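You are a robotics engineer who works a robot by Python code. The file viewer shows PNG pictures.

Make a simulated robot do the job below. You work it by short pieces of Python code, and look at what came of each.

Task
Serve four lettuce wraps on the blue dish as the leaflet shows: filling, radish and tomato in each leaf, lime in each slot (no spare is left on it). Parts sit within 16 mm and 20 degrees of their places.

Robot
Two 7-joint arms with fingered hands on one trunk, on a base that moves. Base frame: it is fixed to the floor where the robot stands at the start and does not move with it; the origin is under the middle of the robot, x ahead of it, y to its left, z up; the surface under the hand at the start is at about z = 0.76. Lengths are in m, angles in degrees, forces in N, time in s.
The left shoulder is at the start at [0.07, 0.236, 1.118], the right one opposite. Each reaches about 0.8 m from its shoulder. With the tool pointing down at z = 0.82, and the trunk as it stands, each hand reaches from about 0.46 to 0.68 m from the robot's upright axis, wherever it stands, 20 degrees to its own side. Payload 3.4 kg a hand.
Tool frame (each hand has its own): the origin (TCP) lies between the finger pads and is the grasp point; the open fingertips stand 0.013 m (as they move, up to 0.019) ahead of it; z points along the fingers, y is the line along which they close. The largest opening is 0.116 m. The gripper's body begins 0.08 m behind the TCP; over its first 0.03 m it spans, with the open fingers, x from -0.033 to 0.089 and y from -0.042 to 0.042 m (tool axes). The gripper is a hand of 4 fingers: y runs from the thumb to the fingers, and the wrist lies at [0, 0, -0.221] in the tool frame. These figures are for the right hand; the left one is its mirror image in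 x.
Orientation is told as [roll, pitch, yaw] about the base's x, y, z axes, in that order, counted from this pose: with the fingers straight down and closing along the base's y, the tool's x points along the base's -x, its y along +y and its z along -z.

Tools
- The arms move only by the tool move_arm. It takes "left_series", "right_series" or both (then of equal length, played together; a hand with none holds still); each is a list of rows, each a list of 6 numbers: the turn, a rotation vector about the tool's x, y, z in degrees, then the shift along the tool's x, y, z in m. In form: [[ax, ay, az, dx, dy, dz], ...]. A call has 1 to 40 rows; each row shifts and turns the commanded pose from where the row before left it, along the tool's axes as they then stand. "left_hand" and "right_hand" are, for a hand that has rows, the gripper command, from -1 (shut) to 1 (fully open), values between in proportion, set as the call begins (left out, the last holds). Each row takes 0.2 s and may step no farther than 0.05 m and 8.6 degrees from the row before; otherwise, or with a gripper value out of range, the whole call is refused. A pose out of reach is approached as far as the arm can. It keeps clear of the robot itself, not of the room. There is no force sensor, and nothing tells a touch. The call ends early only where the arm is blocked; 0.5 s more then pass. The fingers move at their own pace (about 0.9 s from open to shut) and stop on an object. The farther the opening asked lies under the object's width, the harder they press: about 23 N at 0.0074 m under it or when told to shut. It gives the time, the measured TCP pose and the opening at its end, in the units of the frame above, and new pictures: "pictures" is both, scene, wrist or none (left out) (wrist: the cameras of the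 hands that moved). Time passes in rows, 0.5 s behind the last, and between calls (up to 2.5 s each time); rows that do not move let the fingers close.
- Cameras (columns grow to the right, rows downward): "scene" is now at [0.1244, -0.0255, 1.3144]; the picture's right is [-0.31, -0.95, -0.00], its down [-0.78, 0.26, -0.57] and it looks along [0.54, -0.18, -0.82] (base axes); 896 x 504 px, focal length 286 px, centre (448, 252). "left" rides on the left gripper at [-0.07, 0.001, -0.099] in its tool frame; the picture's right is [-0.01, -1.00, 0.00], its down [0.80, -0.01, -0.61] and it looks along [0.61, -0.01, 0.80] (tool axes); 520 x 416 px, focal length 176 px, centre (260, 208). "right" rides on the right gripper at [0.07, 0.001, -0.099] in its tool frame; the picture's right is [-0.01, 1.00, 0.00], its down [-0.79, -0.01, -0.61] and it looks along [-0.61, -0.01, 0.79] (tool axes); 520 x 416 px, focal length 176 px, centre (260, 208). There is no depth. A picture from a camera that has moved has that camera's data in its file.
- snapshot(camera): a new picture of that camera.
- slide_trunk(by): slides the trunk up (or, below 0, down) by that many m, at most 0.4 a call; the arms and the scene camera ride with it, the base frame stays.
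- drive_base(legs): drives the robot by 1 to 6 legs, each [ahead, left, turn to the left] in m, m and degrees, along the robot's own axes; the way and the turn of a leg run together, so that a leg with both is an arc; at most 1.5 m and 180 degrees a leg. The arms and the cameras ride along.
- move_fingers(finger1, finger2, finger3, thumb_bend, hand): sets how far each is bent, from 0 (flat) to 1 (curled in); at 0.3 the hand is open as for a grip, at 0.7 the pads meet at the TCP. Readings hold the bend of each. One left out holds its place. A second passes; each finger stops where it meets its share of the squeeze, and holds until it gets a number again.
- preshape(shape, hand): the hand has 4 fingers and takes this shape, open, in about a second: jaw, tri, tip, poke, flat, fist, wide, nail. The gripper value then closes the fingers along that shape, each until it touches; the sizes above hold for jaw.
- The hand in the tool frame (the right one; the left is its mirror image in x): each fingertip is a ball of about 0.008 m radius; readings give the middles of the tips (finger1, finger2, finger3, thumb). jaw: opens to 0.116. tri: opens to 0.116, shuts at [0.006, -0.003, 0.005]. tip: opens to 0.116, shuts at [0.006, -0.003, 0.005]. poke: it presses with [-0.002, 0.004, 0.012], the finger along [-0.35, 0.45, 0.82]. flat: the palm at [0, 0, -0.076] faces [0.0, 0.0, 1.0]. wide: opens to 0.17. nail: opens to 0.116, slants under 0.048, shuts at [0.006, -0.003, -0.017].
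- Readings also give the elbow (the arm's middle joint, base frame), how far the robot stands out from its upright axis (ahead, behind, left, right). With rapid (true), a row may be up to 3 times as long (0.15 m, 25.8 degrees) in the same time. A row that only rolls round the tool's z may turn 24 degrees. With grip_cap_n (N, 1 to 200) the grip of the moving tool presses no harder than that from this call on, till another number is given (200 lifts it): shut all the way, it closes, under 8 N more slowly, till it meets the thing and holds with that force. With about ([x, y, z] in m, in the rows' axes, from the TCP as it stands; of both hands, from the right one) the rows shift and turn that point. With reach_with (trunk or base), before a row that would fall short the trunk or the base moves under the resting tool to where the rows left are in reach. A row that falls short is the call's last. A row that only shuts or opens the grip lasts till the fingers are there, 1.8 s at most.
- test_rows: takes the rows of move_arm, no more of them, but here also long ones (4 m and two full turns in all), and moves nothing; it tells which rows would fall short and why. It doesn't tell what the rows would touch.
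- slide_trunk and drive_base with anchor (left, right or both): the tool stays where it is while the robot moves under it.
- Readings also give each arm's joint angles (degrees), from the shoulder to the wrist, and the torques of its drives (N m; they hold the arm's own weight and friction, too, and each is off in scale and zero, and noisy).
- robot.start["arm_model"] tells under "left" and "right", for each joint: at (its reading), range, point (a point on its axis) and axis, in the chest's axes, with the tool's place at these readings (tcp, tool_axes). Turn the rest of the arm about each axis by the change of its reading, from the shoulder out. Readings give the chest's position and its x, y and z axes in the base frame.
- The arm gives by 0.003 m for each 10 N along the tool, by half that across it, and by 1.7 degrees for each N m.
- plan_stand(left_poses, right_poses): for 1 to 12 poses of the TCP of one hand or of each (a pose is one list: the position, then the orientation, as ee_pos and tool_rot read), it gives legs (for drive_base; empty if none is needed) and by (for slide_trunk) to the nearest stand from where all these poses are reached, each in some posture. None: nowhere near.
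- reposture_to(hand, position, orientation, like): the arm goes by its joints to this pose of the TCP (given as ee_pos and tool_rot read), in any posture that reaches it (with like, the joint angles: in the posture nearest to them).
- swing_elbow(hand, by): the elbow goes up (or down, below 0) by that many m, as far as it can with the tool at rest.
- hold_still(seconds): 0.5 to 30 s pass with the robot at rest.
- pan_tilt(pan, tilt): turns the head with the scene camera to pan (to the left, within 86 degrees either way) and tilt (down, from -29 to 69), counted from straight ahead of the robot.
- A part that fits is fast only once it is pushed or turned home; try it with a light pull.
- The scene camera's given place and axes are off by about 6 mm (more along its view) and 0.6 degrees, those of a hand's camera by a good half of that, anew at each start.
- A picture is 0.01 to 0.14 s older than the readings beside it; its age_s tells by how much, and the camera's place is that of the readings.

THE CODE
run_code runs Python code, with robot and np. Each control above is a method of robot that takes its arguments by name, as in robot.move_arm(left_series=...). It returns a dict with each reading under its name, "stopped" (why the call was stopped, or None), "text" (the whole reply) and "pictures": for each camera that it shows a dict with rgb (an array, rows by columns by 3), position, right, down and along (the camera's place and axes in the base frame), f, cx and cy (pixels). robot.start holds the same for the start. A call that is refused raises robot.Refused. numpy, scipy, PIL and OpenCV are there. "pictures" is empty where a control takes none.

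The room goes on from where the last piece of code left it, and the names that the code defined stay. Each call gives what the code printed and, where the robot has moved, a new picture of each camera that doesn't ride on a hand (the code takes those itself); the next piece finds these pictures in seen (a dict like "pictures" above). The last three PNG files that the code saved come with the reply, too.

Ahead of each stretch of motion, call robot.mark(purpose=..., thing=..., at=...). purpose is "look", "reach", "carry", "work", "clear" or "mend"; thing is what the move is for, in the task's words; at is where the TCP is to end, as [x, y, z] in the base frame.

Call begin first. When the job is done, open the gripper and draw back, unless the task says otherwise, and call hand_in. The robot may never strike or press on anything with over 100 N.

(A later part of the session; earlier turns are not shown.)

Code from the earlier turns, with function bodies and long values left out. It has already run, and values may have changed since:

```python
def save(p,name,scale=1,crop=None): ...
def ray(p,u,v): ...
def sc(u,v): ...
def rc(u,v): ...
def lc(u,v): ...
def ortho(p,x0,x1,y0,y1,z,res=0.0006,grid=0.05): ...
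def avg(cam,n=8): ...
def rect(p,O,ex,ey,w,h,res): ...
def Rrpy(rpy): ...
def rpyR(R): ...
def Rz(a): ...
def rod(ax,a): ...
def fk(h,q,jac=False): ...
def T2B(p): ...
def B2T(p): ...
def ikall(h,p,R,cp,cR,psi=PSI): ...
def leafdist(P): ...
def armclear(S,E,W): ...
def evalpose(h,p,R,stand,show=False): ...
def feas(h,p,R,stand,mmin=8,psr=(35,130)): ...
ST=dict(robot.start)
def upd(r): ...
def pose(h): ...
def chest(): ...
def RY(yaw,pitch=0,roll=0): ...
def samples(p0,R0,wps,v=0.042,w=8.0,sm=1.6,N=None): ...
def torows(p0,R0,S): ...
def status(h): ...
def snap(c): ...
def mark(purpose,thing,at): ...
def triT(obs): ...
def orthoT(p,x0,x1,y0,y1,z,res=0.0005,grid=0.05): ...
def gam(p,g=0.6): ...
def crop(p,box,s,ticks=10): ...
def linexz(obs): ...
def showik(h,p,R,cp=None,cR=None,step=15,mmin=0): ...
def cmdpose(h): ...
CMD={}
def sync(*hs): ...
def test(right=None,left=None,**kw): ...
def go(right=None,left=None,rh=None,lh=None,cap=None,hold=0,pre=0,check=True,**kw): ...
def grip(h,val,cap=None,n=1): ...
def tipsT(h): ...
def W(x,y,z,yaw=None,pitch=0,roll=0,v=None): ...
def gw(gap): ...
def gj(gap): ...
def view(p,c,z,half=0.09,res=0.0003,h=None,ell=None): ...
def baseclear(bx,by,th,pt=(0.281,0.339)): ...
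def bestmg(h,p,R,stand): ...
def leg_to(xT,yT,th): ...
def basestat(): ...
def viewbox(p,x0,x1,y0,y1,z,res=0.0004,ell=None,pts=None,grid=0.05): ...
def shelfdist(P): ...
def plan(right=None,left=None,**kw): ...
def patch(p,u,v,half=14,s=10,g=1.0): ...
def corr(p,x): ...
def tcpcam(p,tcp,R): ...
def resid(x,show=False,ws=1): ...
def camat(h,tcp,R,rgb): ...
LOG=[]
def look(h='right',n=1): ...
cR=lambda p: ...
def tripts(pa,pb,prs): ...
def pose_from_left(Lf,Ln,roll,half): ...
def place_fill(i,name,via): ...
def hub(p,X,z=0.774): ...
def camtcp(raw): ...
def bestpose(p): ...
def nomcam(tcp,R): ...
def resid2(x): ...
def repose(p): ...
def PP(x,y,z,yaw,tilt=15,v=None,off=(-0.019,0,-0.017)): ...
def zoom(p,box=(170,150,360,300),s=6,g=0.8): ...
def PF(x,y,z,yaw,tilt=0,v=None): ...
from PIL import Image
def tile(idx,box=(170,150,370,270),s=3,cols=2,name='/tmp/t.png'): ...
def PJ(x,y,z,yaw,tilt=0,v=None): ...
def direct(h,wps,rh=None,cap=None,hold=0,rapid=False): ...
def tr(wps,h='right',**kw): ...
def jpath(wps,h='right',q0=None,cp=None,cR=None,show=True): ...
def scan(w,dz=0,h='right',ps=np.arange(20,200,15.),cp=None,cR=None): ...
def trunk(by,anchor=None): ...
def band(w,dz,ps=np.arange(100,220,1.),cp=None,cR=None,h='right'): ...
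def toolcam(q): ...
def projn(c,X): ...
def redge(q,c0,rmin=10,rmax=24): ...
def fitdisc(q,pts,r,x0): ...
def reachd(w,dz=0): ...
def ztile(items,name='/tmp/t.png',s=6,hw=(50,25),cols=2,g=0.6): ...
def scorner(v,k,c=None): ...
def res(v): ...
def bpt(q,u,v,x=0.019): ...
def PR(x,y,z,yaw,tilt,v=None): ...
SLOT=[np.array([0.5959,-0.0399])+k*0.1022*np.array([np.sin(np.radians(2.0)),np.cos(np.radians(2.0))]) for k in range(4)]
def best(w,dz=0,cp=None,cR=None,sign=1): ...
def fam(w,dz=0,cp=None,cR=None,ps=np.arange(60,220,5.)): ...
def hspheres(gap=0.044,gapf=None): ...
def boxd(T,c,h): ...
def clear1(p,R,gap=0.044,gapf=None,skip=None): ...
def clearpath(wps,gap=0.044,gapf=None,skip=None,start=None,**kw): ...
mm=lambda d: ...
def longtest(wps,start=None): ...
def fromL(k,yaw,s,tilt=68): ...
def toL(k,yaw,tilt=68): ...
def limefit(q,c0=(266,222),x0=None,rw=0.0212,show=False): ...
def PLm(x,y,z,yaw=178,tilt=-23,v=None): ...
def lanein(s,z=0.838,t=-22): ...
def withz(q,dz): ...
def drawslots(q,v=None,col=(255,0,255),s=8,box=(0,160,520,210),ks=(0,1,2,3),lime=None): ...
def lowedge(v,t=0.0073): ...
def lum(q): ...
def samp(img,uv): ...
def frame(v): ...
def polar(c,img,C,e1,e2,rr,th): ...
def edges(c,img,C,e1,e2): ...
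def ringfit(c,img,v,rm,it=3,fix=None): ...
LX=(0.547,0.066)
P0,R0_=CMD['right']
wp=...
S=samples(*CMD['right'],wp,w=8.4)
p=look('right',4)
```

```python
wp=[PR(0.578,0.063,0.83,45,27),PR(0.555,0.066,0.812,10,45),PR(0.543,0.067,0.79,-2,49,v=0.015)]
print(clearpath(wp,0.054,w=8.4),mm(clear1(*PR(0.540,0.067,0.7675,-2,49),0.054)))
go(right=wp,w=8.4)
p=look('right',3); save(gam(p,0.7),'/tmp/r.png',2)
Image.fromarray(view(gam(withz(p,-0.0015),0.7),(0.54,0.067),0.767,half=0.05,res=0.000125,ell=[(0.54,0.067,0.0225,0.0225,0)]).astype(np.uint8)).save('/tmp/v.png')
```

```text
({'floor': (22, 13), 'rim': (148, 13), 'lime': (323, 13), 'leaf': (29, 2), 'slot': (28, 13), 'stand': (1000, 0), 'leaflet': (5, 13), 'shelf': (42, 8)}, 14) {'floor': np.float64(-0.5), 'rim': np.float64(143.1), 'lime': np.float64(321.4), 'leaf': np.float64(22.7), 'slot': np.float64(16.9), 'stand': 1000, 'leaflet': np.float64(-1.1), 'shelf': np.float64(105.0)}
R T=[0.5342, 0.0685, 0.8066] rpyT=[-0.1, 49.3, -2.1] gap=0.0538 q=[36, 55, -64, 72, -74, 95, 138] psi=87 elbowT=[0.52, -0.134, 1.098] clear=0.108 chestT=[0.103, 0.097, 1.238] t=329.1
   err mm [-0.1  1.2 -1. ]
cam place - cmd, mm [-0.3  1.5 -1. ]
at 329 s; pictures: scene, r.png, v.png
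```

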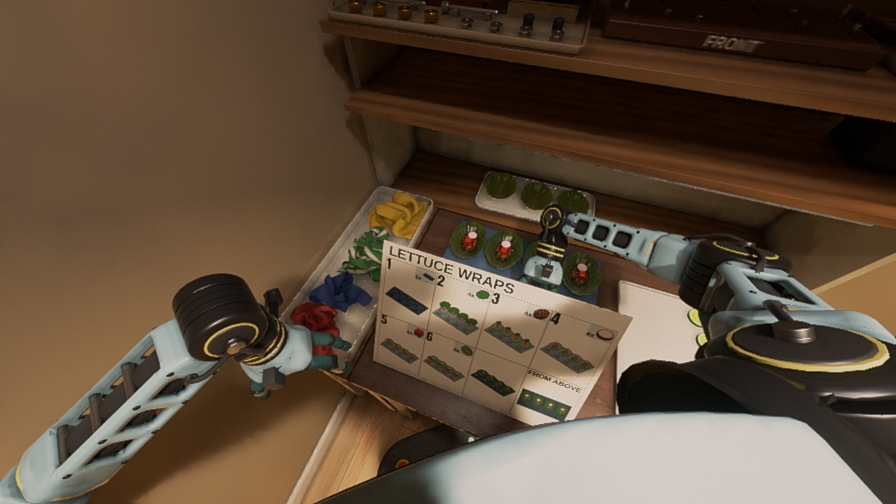

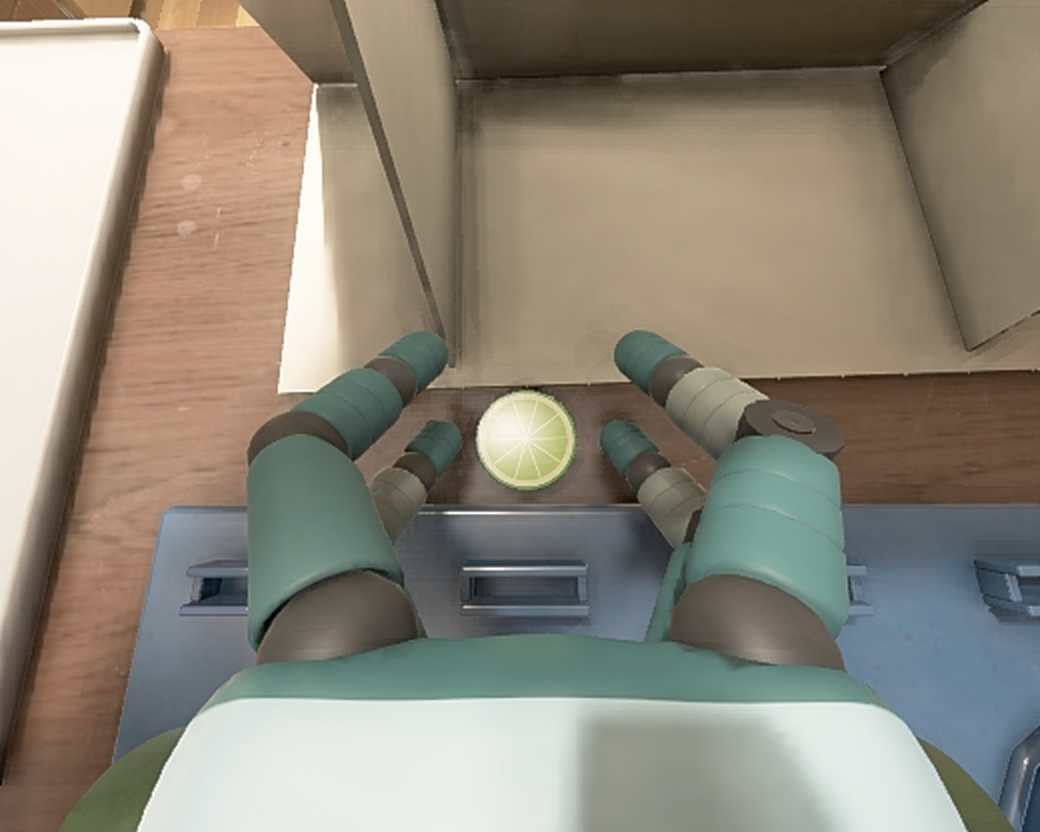

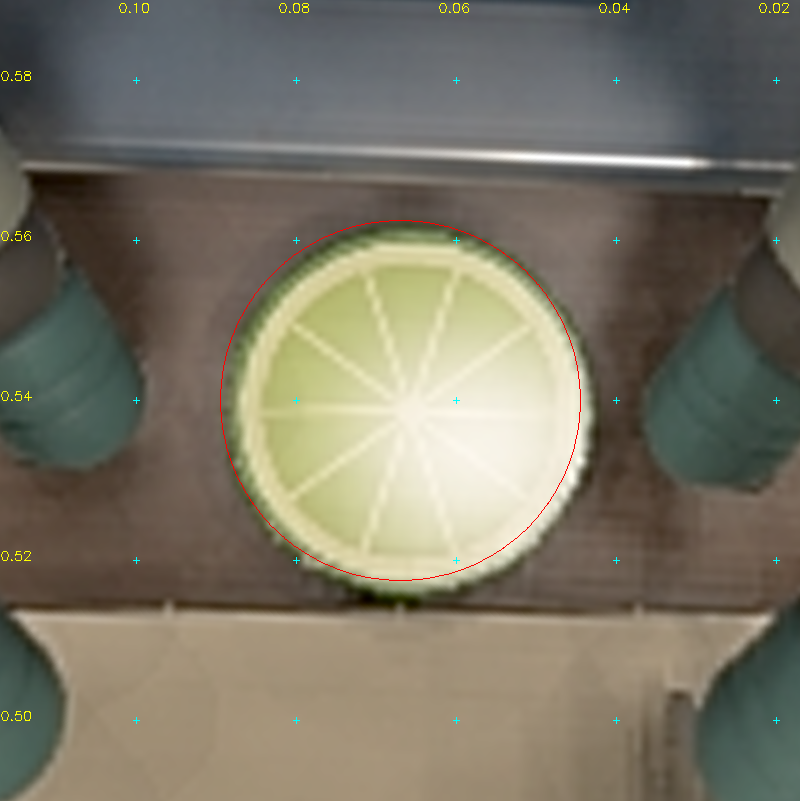

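```python
r=upd(robot.move_fingers(finger1=0.42,thumb_bend=0.42,hand='right'));print(r['right_bend'],r['right_fingertips'],r['stopped'])
x,y=0.5387,0.0657
go(right=[PR(x,y,0.778,-2,49,v=0.008),PR(x,y,0.7687,-2,49,v=0.005)])
p=look('right',3); save(gam(p,0.7),'/tmp/r.png',2)
print(tipsT('right'))
v,ri,ro,e=ringfit(toolcam(p),lum(p),np.array([-0.02,-0.0005,0.006,np.radians(49),0]),0.0199);print((1000*v[:3]).round(2),np.degrees(v[3:]).round(1),round(e,2))
```

```text
[0.48, 0.51, 0.52, 0.43] [[0.0183, 0.0419, 0.0045], [-0.0187, 0.0357, 0.0053], [-0.0192, -0.0349, 0.0057], [0.0181, -0.0457, 0.0051]] None
R T=[0.5291, 0.0682, 0.7861] rpyT=[-0.0, 49.3, -2.1] gap=0.0814 q=[35, 53, -64, 68, -74, 93, 135] psi=88 elbowT=[0.518, -0.128, 1.091] clear=0.100 chestT=[0.103, 0.097, 1.238] t=332.1
   err mm [-0.9  2.2 -0.2]
cam place - cmd, mm [-0.4 -0.4  0.3]
[[0.515  0.1168 0.7968]
 [0.5386 0.1036 0.7685]
 [0.536  0.033  0.7678]
 [0.5121 0.0216 0.7965]]
[-19.47  -0.02   5.51] [46.8 -0.8] 0.04
at 332 s; pictures: scene, r.png
```

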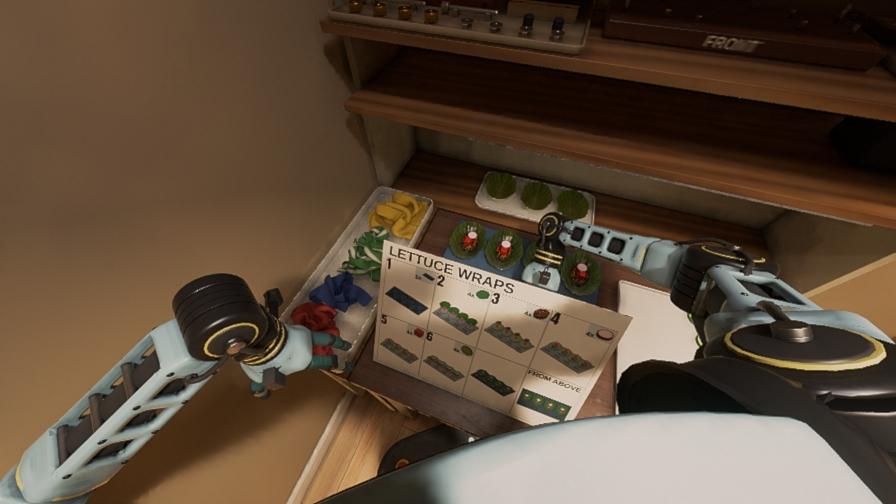

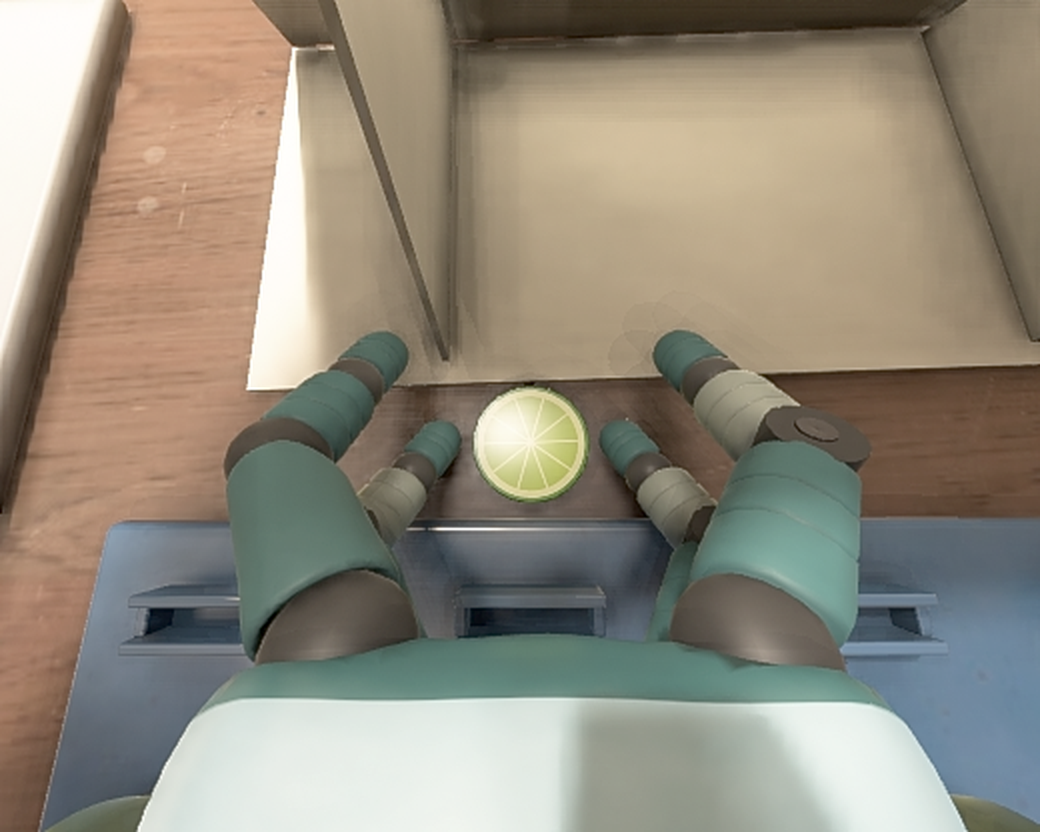

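```python
r=upd(robot.move_fingers(finger2=0.578,finger3=0.578,hand='right'));print(r['right_bend'],r['right_fingertips'],r['stopped'])
p=look('right',3); save(gam(p,0.7),'/tmp/r.png',2)
tile([100,len(LOG)-1],box=(205,170,325,270),s=5)
v,ri,ro,e=ringfit(toolcam(p),lum(p),np.array([-0.02,-0.0005,0.006,np.radians(49),0]),0.0199);print((1000*v[:3]).round(2),np.degrees(v[3:]).round(1),round(e,2))
print(r['text'][:1500])
```

```text
[0.42, 0.52, 0.52, 0.41] [[0.0192, 0.0492, 0.0046], [-0.0187, 0.0357, 0.0053], [-0.0192, -0.0349, 0.0057], [0.0179, -0.0472, 0.0048]] None
cam place - cmd, mm [-0.6 -0.1  0.2]
[-16.63  -0.35   3.2 ] [52.8  5.6] 0.06
time_s: 333.0
left_ee_pos: [0.2951, 0.3794, 0.9301]
left_tool_rot: [0.1, 0.0, 31.4]
left_finger_gap: 0.1159
left_shape: jaw
left_bend: [0.3, 0.3, 0.3, 0.3]
left_fingertips: [[-0.0186, 0.0664, 0.0055], [0.0192, 0.066, 0.0049], [0.0188, -0.066, 0.0052], [-0.0189, -0.0664, 0.0043]]
left_joint angles: [23.9, 44.7, -44.2, 137.1, -126.9, 111.7, -23.4]
left_joint torques: [5.81, 2.28, 4.74, 2.93, -0.06, 0.05, -0.05]
left_elbow: [0.0454, 0.5293, 1.0545]
right_ee_pos: [0.5335, 0.0006, 0.786]
right_tool_rot: [-0.1, 49.2, -9.4]
right_finger_gap: 0.0818
right_shape: fingers
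right_bend: [0.42, 0.52, 0.52, 0.41]
right_fingertips: [[0.0192, 0.0492, 0.0046], [-0.0187, 0.0357, 0.0053], [-0.0192, -0.0349, 0.0057], [0.0179, -0.0472, 0.0048]]
right_joint angles: [35.2, 52.6, -64.4, 68.4, -74.5, 93.0, 135.4]
right_joint torques: [7.79, 5.61, 2.48, 1.2, 0.1, 0.0, 0.04]
right_elbow: [0.4977, -0.1927, 1.0911]
trunk travel left (down, up): [-0.744, 0.196]
robot x, y, heading: [0.1111, 0.0828, 31.3]
stands out: [0.499, 0.263, 0.488, 0.508]
chest position: [0.1134, 0.0827, 1.238]
chest axes: [[0.855, 0.5186, -0.0016], [-0.5186, 0.855, 0.0003], [0.0015, 0.0005, 1.0]]
head pan, tilt: [-18.1, 55.0]
at 333 s; pictures: scene, r.png, t.png
```

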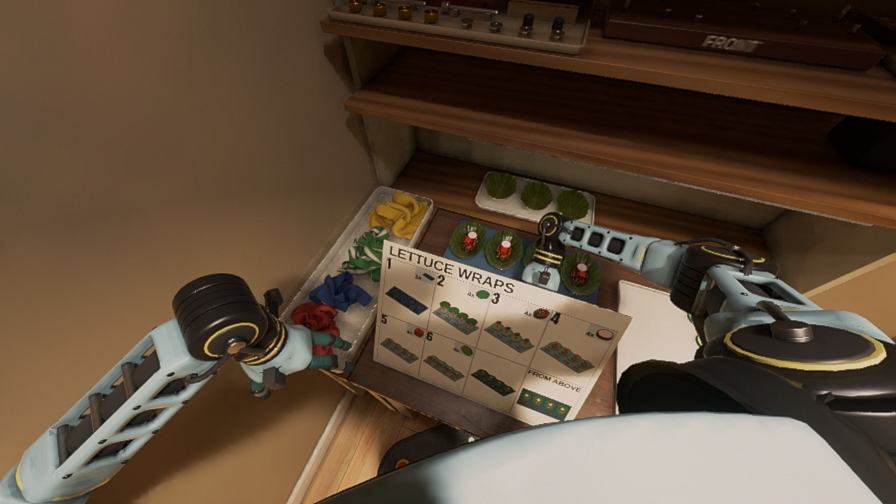

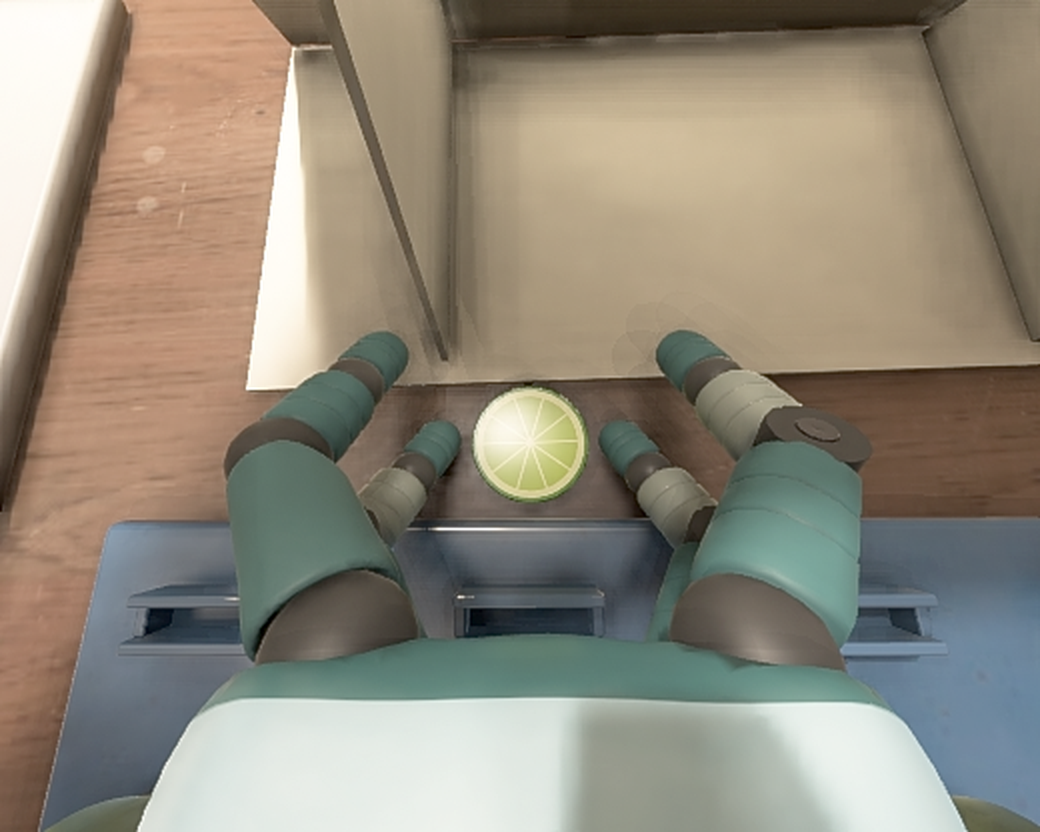

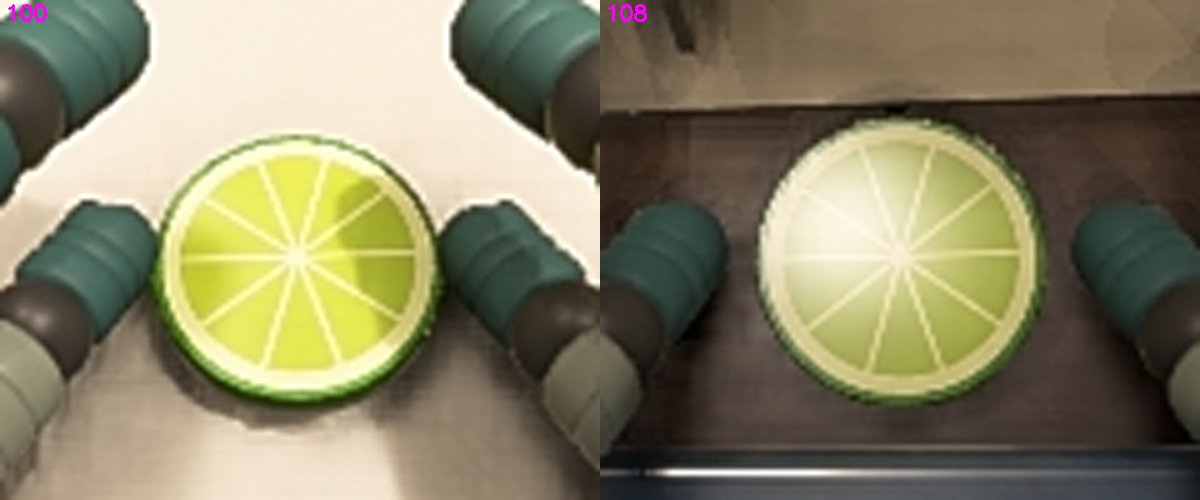

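```python
direct('right',[PR(x,y,0.7694,-2,49)],cap=3,hold=2)
tp=np.array(ST['right_fingertips'])
if tp[1,1]-tp[2,1]>0.063:
    r=upd(robot.move_fingers(finger2=0.578,finger3=0.578,hand='right'));print(r['right_bend'],r['right_fingertips'],r['stopped'])
p=look('right',3)
tile([len(LOG)-2,len(LOG)-1],box=(205,170,325,270),s=5)
```

```text
R T=[0.5291, 0.0683, 0.7861] rpyT=[-0.1, 49.3, -2.1] gap=0.0818 q=[35, 53, -64, 68, -74, 93, 136] psi=88 elbowT=[0.518, -0.128, 1.091] clear=0.100 chestT=[0.102, 0.097, 1.238] t=333.7
   err mm [-0.9  2.3 -0.9] tips [[0.0192, 0.0492, 0.0046], [-0.0187, 0.0357, 0.0053], [-0.0192, -0.0349, 0.0057], [0.0179, -0.0472, 0.0048]]
[0.42, 0.52, 0.52, 0.41] [[0.0192, 0.0492, 0.0046], [-0.0186, 0.0351, 0.0041], [-0.0187, -0.0341, 0.0052], [0.0179, -0.0472, 0.0048]] None
cam place - cmd, mm [ 0.8  0.1 -1. ]
at 335 s; pictures: scene, t.png
```

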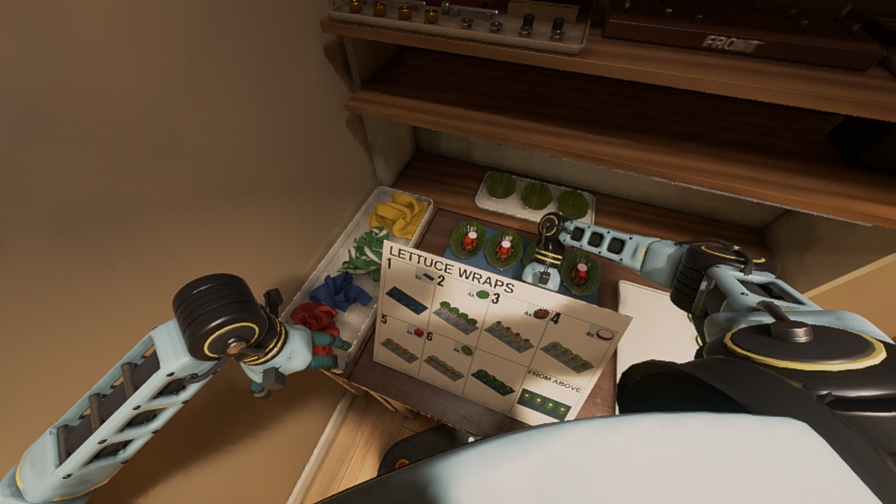

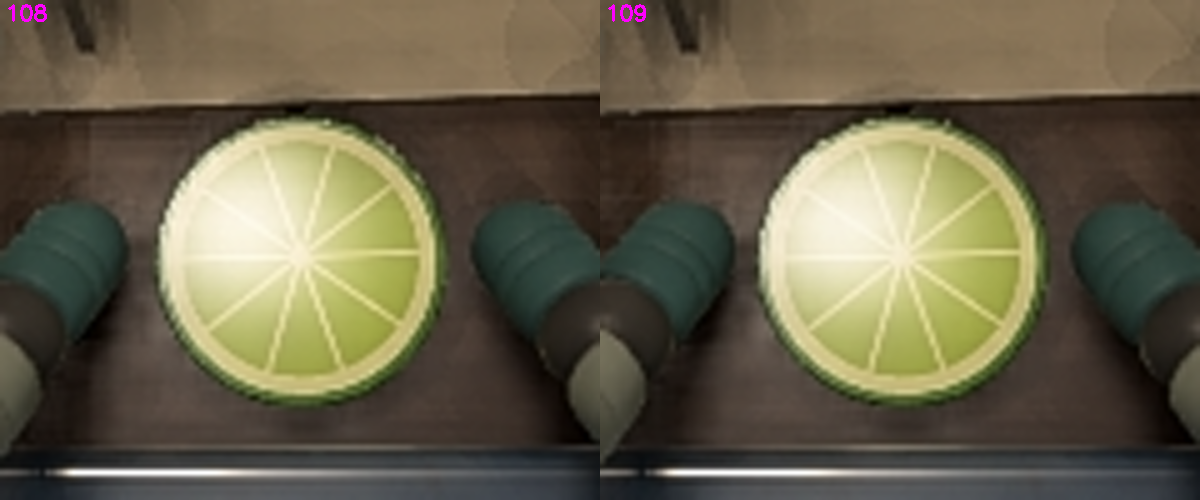

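```python
direct('right',[PR(x,y,0.7699,-2,49)],cap=8)
r=upd(robot.move_fingers(finger2=0.572,finger3=0.572,hand='right'));print(r['right_bend'],r['right_fingertips'],r['stopped'])
p=look('right',3)
tile([len(LOG)-2,len(LOG)-1],box=(205,170,325,270),s=5)
```

```text
R T=[0.5291, 0.0682, 0.7861] rpyT=[-0.4, 49.2, -2.4] gap=0.0818 q=[35, 53, -64, 68, -75, 93, 136] psi=88 elbowT=[0.518, -0.128, 1.091] clear=0.100 chestT=[0.102, 0.097, 1.238] t=335.1
   err mm [-0.9  2.2 -1.4] tips [[0.0192, 0.0492, 0.0046], [-0.0186, 0.0351, 0.0041], [-0.0187, -0.0341, 0.0052], [0.0179, -0.0472, 0.0048]]
[0.42, 0.55, 0.56, 0.41] [[0.0192, 0.0492, 0.0046], [-0.0189, 0.0308, 0.0058], [-0.0186, -0.0281, 0.0047], [0.0179, -0.0472, 0.0048]] None
cam place - cmd, mm [ 0.9 -0.2 -1.1]
at 336 s; pictures: scene, t.png
```

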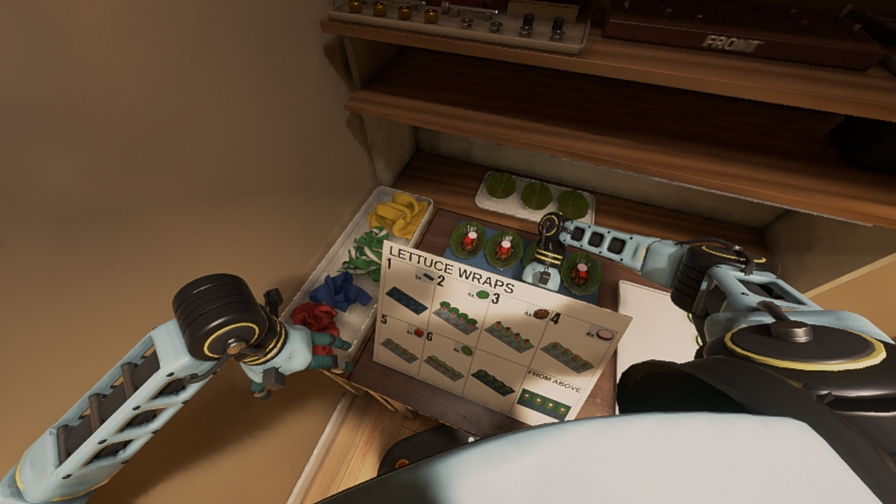

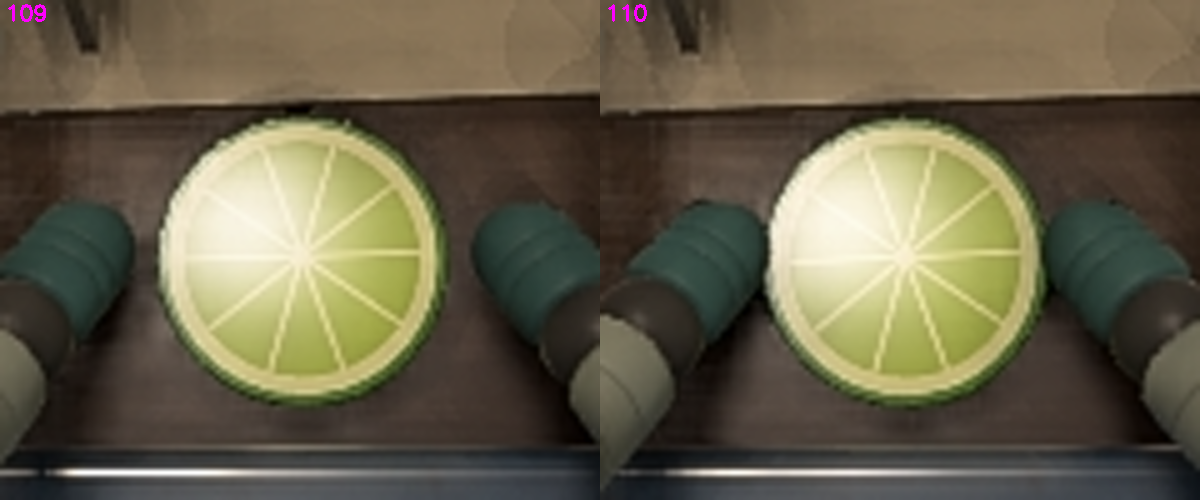

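```python
mark('carry','lime slice',PR(*SLOT[1],0.797,178,-20)[0])
go(right=[PR(x+0.001,y,0.782,-2,49,v=0.008),PR(0.546,0.066,0.795,0,48,v=0.012)])
p=look('right',3)
tile([len(LOG)-2,len(LOG)-1],box=(205,170,325,270),s=5);print(ST['right_fingertips'])
wp=[PR(0.557,0.066,0.812,10,45),PR(0.578,0.063,0.83,45,27),PR(0.595,0.06,0.84,90,5),PR(0.59,0.06,0.84,135,-6),PR(0.578,0.0622,0.828,168,-16),PR(0.574,0.0622,0.812,178,-20,v=0.015)]
print(clearpath(wp,0.043,0.082,w=8.4),tr(wp,w=8.4))
```

```text
R T=[0.5372, 0.0675, 0.8122] rpyT=[0.4, 48.1, 0.3] gap=0.0818 q=[37, 55, -64, 73, -75, 95, 137] psi=88 elbowT=[0.526, -0.139, 1.104] clear=0.115 chestT=[0.102, 0.098, 1.238] t=337.8
   err mm [ 0.2  1.5 -0.3]
cam place - cmd, mm [ 1.  -1.6 -1.8]
[[0.0192, 0.0492, 0.0046], [-0.0184, 0.0289, 0.0048], [-0.0186, -0.0281, 0.0047], [0.0179, -0.0472, 0.0048]]
({'floor': (20, 24), 'rim': (148, 20), 'lime': (308, 22), 'leaf': (14, 20), 'slot': (20, 24), 'stand': (1000, 0), 'leaflet': (10, 0), 'shelf': (41, 3)}, 25) 25 rows: every row is in reach
at 338 s; pictures: scene, t.png
```

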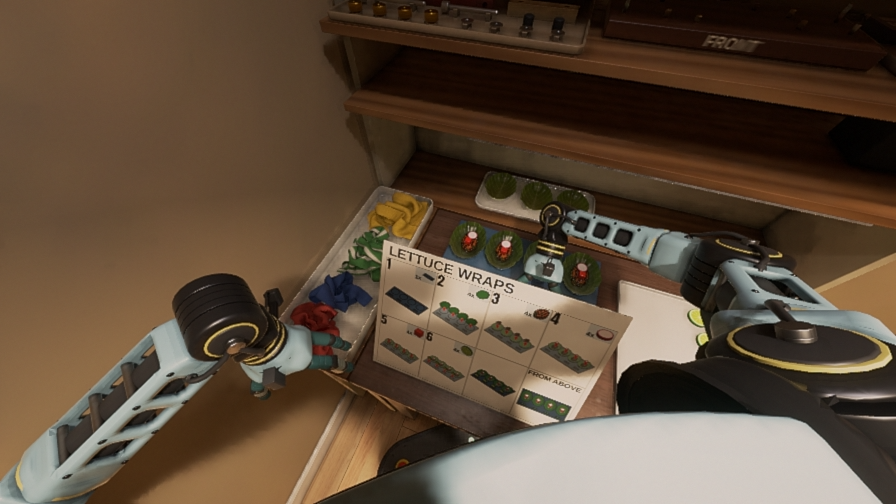

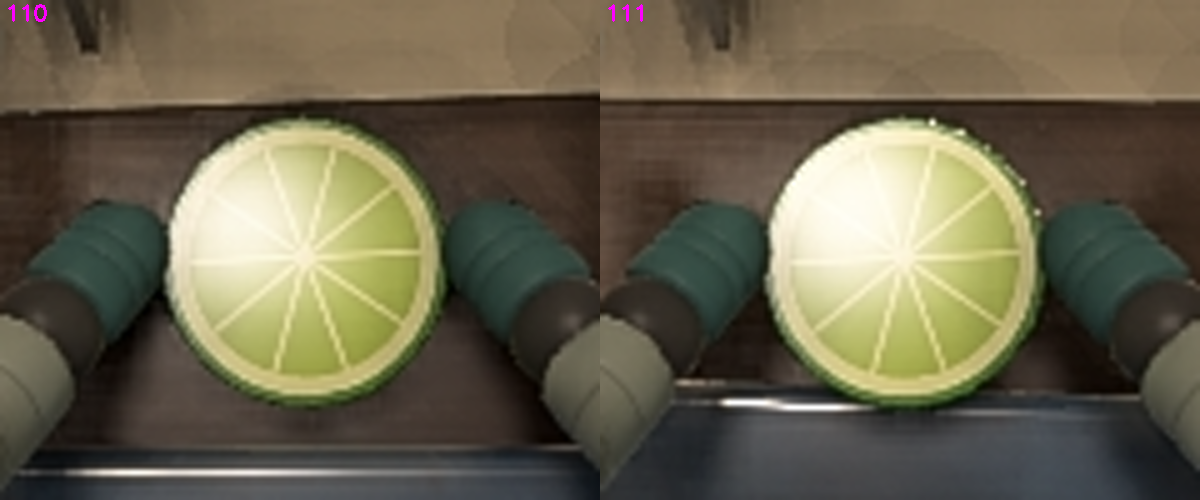

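```python
wp=[PR(0.557,0.066,0.812,10,45),PR(0.578,0.063,0.83,45,27),PR(0.595,0.06,0.84,90,5),PR(0.59,0.06,0.84,135,-6),PR(0.578,0.0622,0.828,168,-16),PR(0.574,0.0622,0.812,178,-20,v=0.015),PR(0.574,0.0622,0.8015,178,-20,v=0.01)]
print(clearpath(wp,0.043,0.082,w=8.4))
go(right=wp,w=8.4)
p=look('right',3); save(gam(p,0.7),'/tmp/r.png',2)
def lfit(p,t0=60):
    v,ri,ro,e=ringfit(toolcam(p),lum(p),np.array([-0.02,-0.0005,0.006,np.radians(t0),0]),0.0199,it=4)
    print('lime top centre',(1000*v[:3]).round(2),'tilt',np.degrees(v[3:]).round(1),'res',round(e,2));return v
v=lfit(p,48);print(ST['right_fingertips'])
q=withz(p,-0.0015)
Image.fromarray(np.vstack([drawslots(q,box=(0,165,150,205)),drawslots(q,box=(190,165,340,260)),drawslots(q,box=(300,165,450,205))])).save('/tmp/t.png')
```

```text
({'floor': (9, 25), 'rim': (144, 25), 'lime': (307, 25), 'leaf': (14, 20), 'slot': (16, 25), 'stand': (1000, 0), 'leaflet': (10, 0), 'shelf': (41, 3)}, 26)
R T=[0.5945, 0.0626, 0.7986] rpyT=[-0.1, -20.1, 177.7] gap=0.0820 q=[43, 67, -73, 92, -90, 73, -30] psi=95 elbowT=[0.526, -0.173, 1.147] clear=0.134 chestT=[0.101, 0.098, 1.238] t=343.4
   err mm [ 0.9  1.1 -1.1]
cam place - cmd, mm [-0.   0.1 -2.8]
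lime top centre [-21.23   0.71   6.69] tilt [41.8  9.3] res 0.05
[[0.0192, 0.0492, 0.0046], [-0.0184, 0.0289, 0.0048], [-0.0186, -0.0281, 0.0047], [0.0179, -0.0472, 0.0048]]
at 343 s; pictures: scene, r.png, t.png
```

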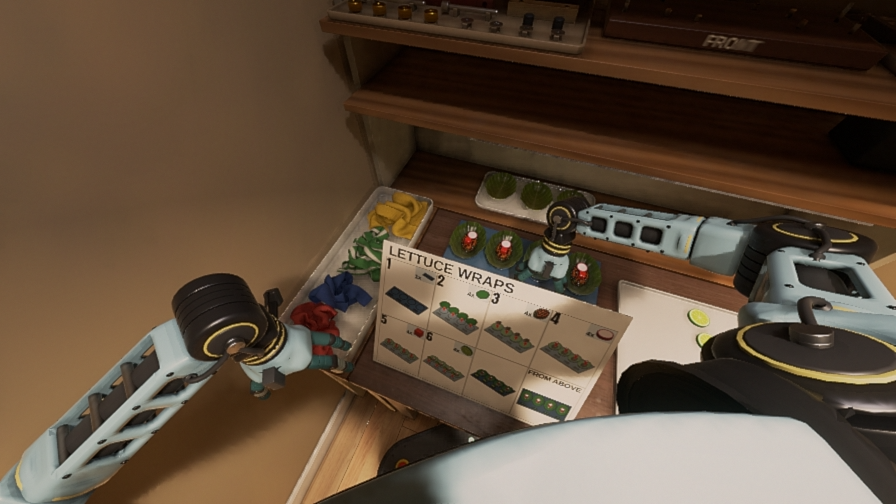

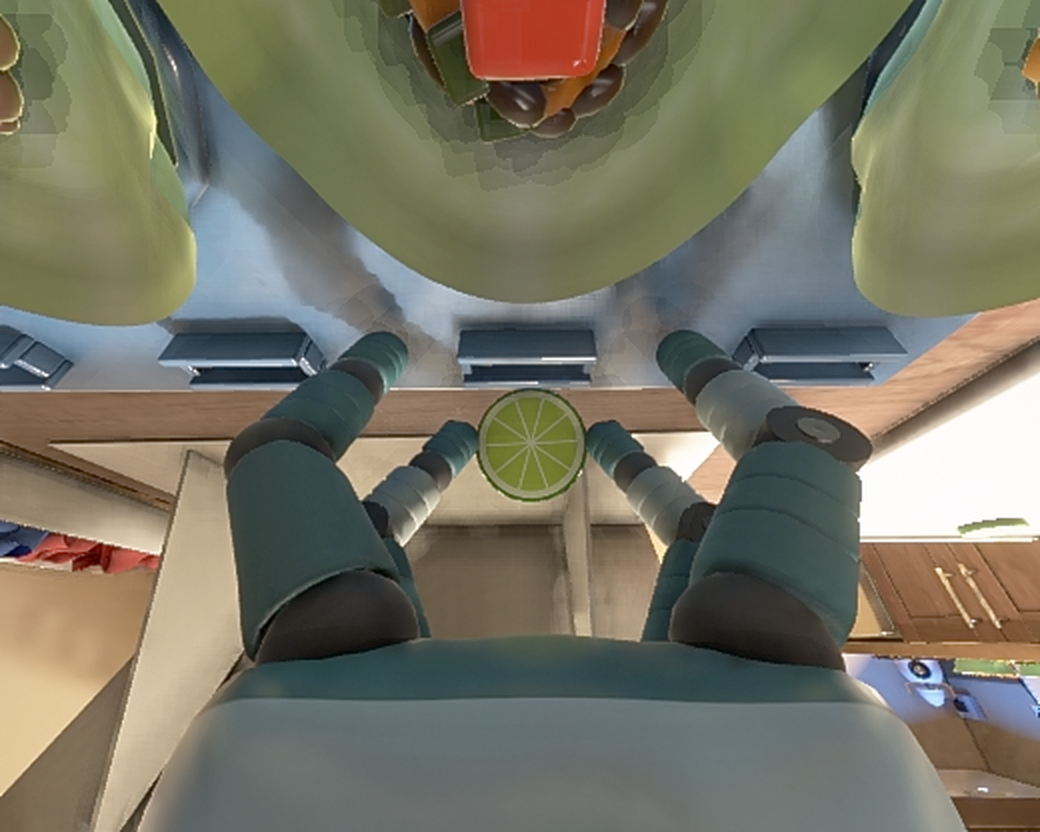

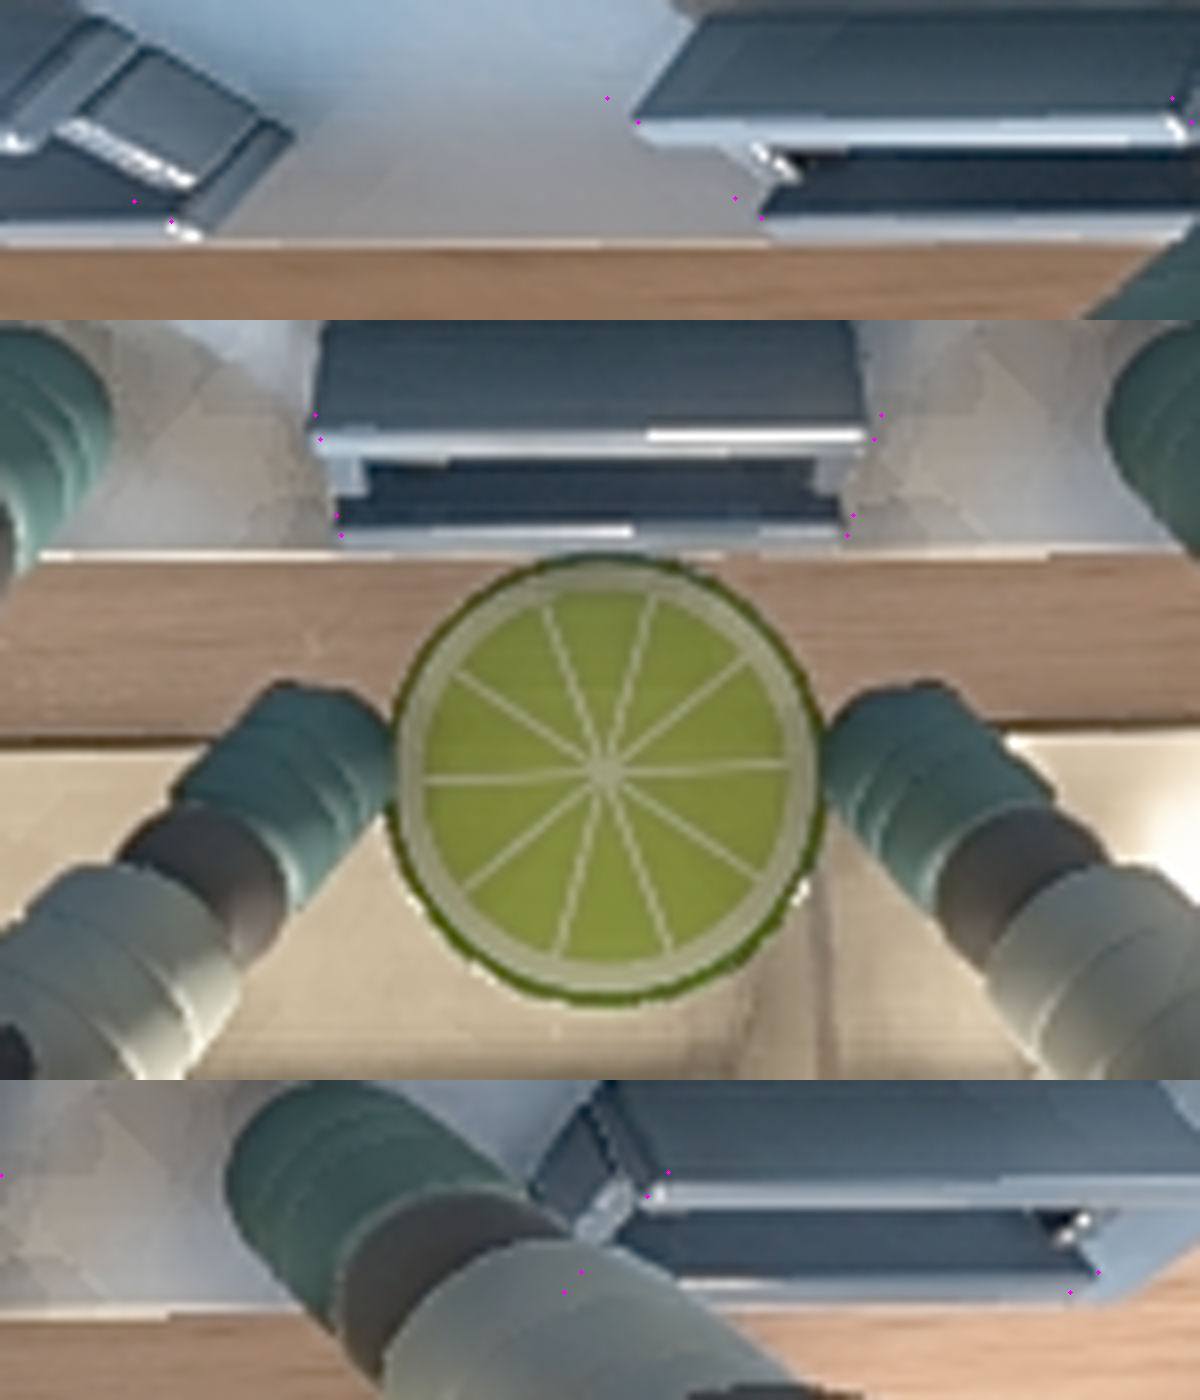

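```python
direct('right',[PR(0.581,0.0622,0.8018,178,-20),PR(0.587,0.0622,0.8027,178,-20),PR(0.590,0.0622,0.803,178,-20)],cap=2.5)
p=look('right',1); save(gam(p,0.7),'/tmp/r.png',2)
v=lfit(p,64)
q=withz(p,-0.0015)
Image.fromarray(np.vstack([drawslots(q,box=(0,170,150,210)),drawslots(q,box=(190,165,340,260)),drawslots(q,box=(300,170,450,210))])).save('/tmp/t.png')
```

```text
R T=[0.6097, 0.0621, 0.8006] rpyT=[0.0, -20.1, 178.2] gap=0.0820 q=[44, 66, -72, 88, -89, 75, -33] psi=94 elbowT=[0.529, -0.168, 1.144] clear=0.140 chestT=[0.101, 0.098, 1.238] t=344.5
   err mm [ 0.1  0.6 -0.6] tips [[0.0192, 0.0492, 0.0046], [-0.0189, 0.0281, 0.0046], [-0.0194, -0.027, 0.0049], [0.0179, -0.0472, 0.0048]]
cam place - cmd, mm [ 0.6  0.9 -2.3]
lime top centre [-19.45  -0.34   5.55] tilt [76.1 -8.7] res 0.43
at 345 s; pictures: scene, r.png, t.png
```

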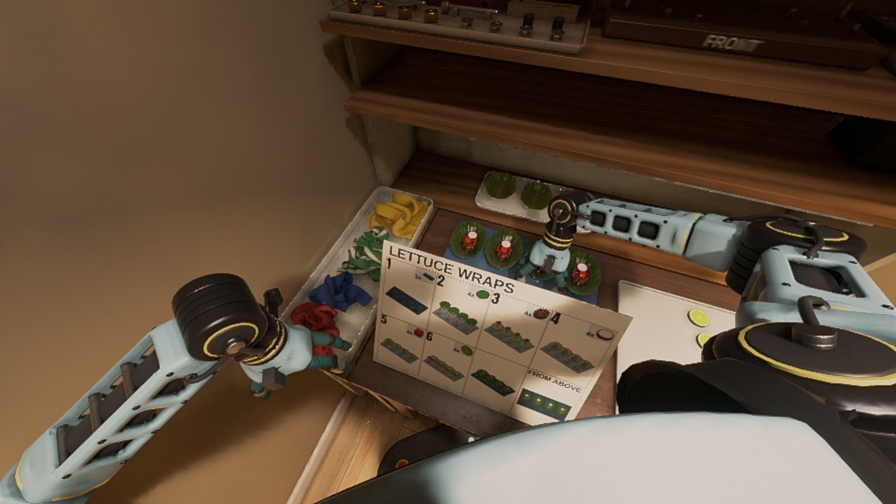

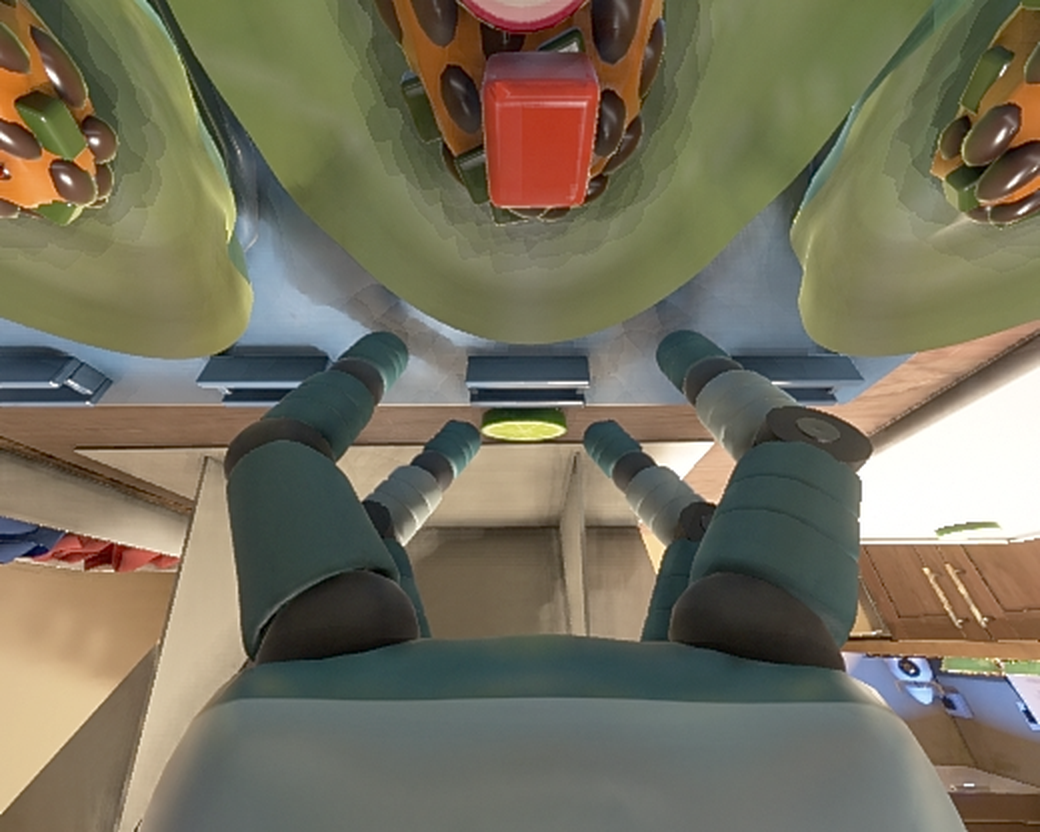

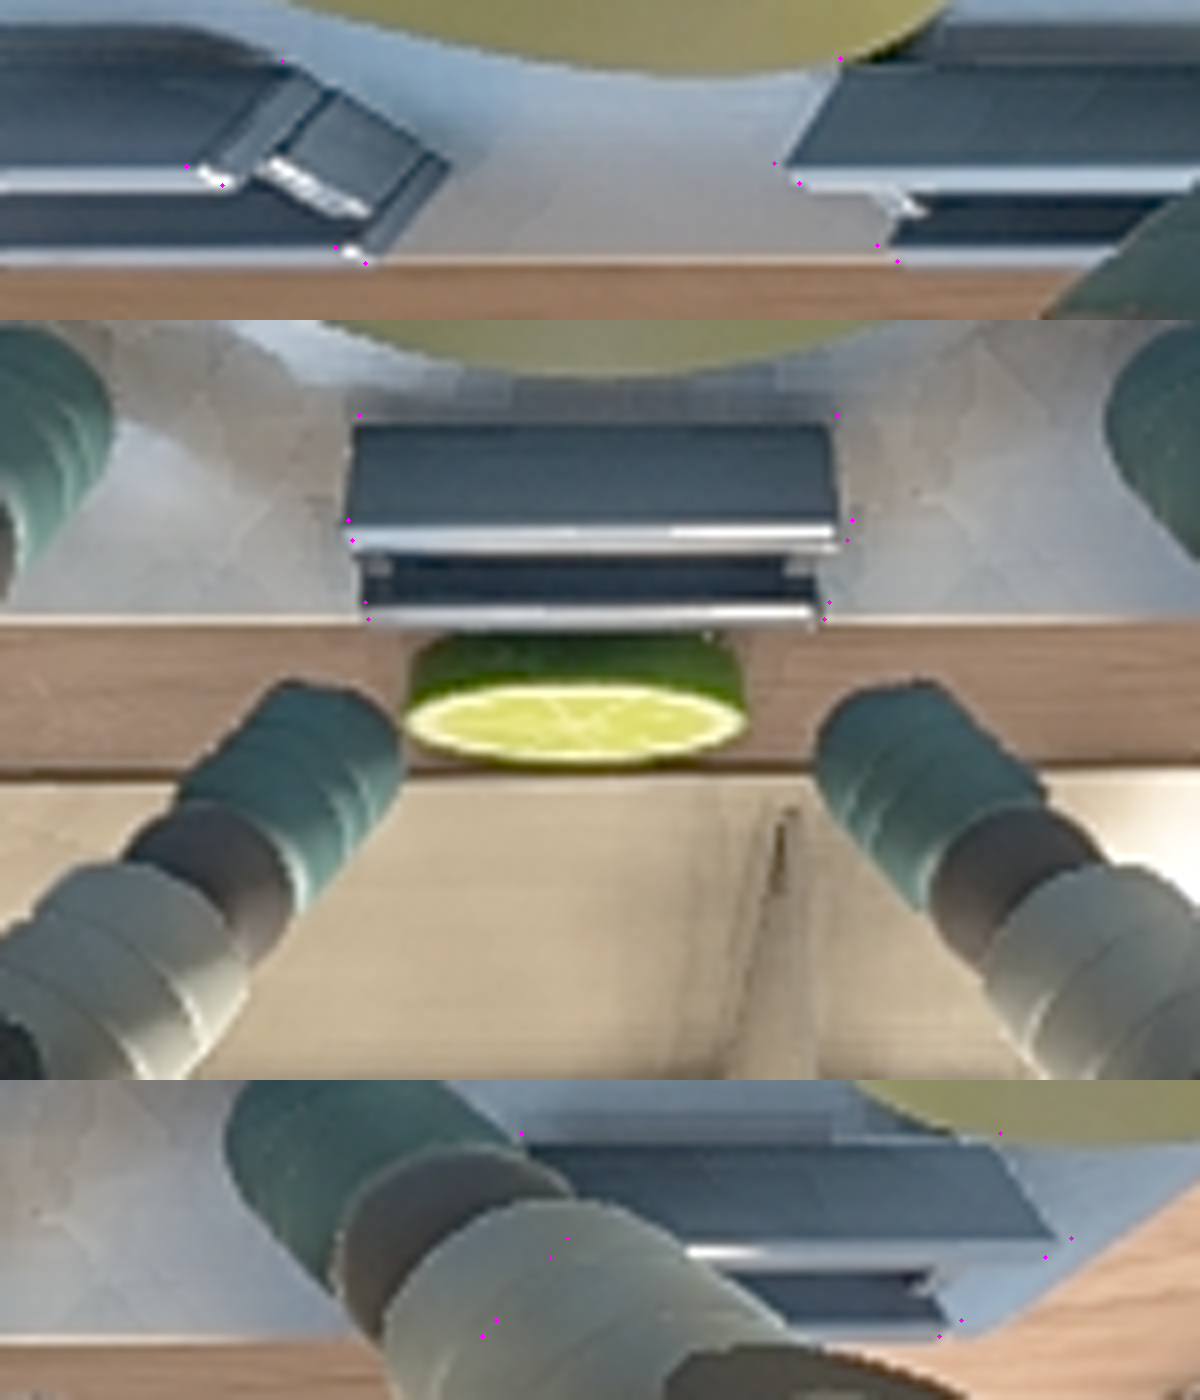

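```python
q=withz(LOG[-1],-0.0015)
# leaning lime: fit in the world frame
c=dict(q,position=B2T(q['position']),right=B2T(q['right']),down=B2T(q['down']),along=B2T(q['along']))
L_=projn(c,np.array([[0.555,0.067,0.772]]));print(L_)
r0=ray(q,190+576/8,165+(723-320)/8);dep=0.045*176/(343/8);X=q['position']+r0/(r0@q['along'])*dep;print('top centre',B2T(X).round(4))
wp=[PR(0.586,0.0622,0.818,178,-19,v=0.015),PR(0.586,0.062,0.836,166,-12),PR(0.595,0.06,0.843,135,-4),PR(0.595,0.06,0.843,90,5),PR(0.58,0.063,0.83,45,25),PR(0.563,0.066,0.814,10,41),PR(0.555,0.067,0.797,-2,44,v=0.015)]
print(clearpath(wp,0.04,0.082,w=8.4))
mark('mend','lime slice',PR(0.555,0.067,0.77,-2,44)[0])
go(right=wp,w=8.4)
r=upd(robot.move_fingers(finger2=0.51,finger3=0.51,hand='right'));print(r['right_bend'],r['right_fingertips'],r['stopped'])
p=look('right',4); save(gam(p,0.7),'/tmp/r.png',2)
ztile([(len(LOG)-1,(265,235))],hw=(65,55),s=8,cols=1,g=0.7)
```

```text
[[260.7019801 212.149361 ]]
top centre [0.5509 0.0658 0.7735]
({'floor': (15, 0), 'rim': (146, 0), 'lime': (305, 0), 'leaf': (19, 0), 'slot': (15, 0), 'stand': (1000, 0), 'leaflet': (13, 19), 'shelf': (33, 1)}, 26)
R T=[0.5459, 0.0687, 0.812] rpyT=[-0.0, 44.2, -2.0] gap=0.0820 q=[37, 58, -64, 77, -76, 92, 140] psi=90 elbowT=[0.525, -0.146, 1.114] clear=0.120 chestT=[0.101, 0.098, 1.238] t=350.2
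   err mm [ 1.1  1.4 -1.8]
[0.42, 0.51, 0.53, 0.41] [[0.0192, 0.0492, 0.0046], [-0.0199, 0.0342, 0.0045], [-0.0192, -0.0324, 0.0047], [0.0179, -0.0472, 0.0048]] None
cam place - cmd, mm [-0.7  0.7 -1.8]
at 352 s; pictures: scene, r.png, t.png
```

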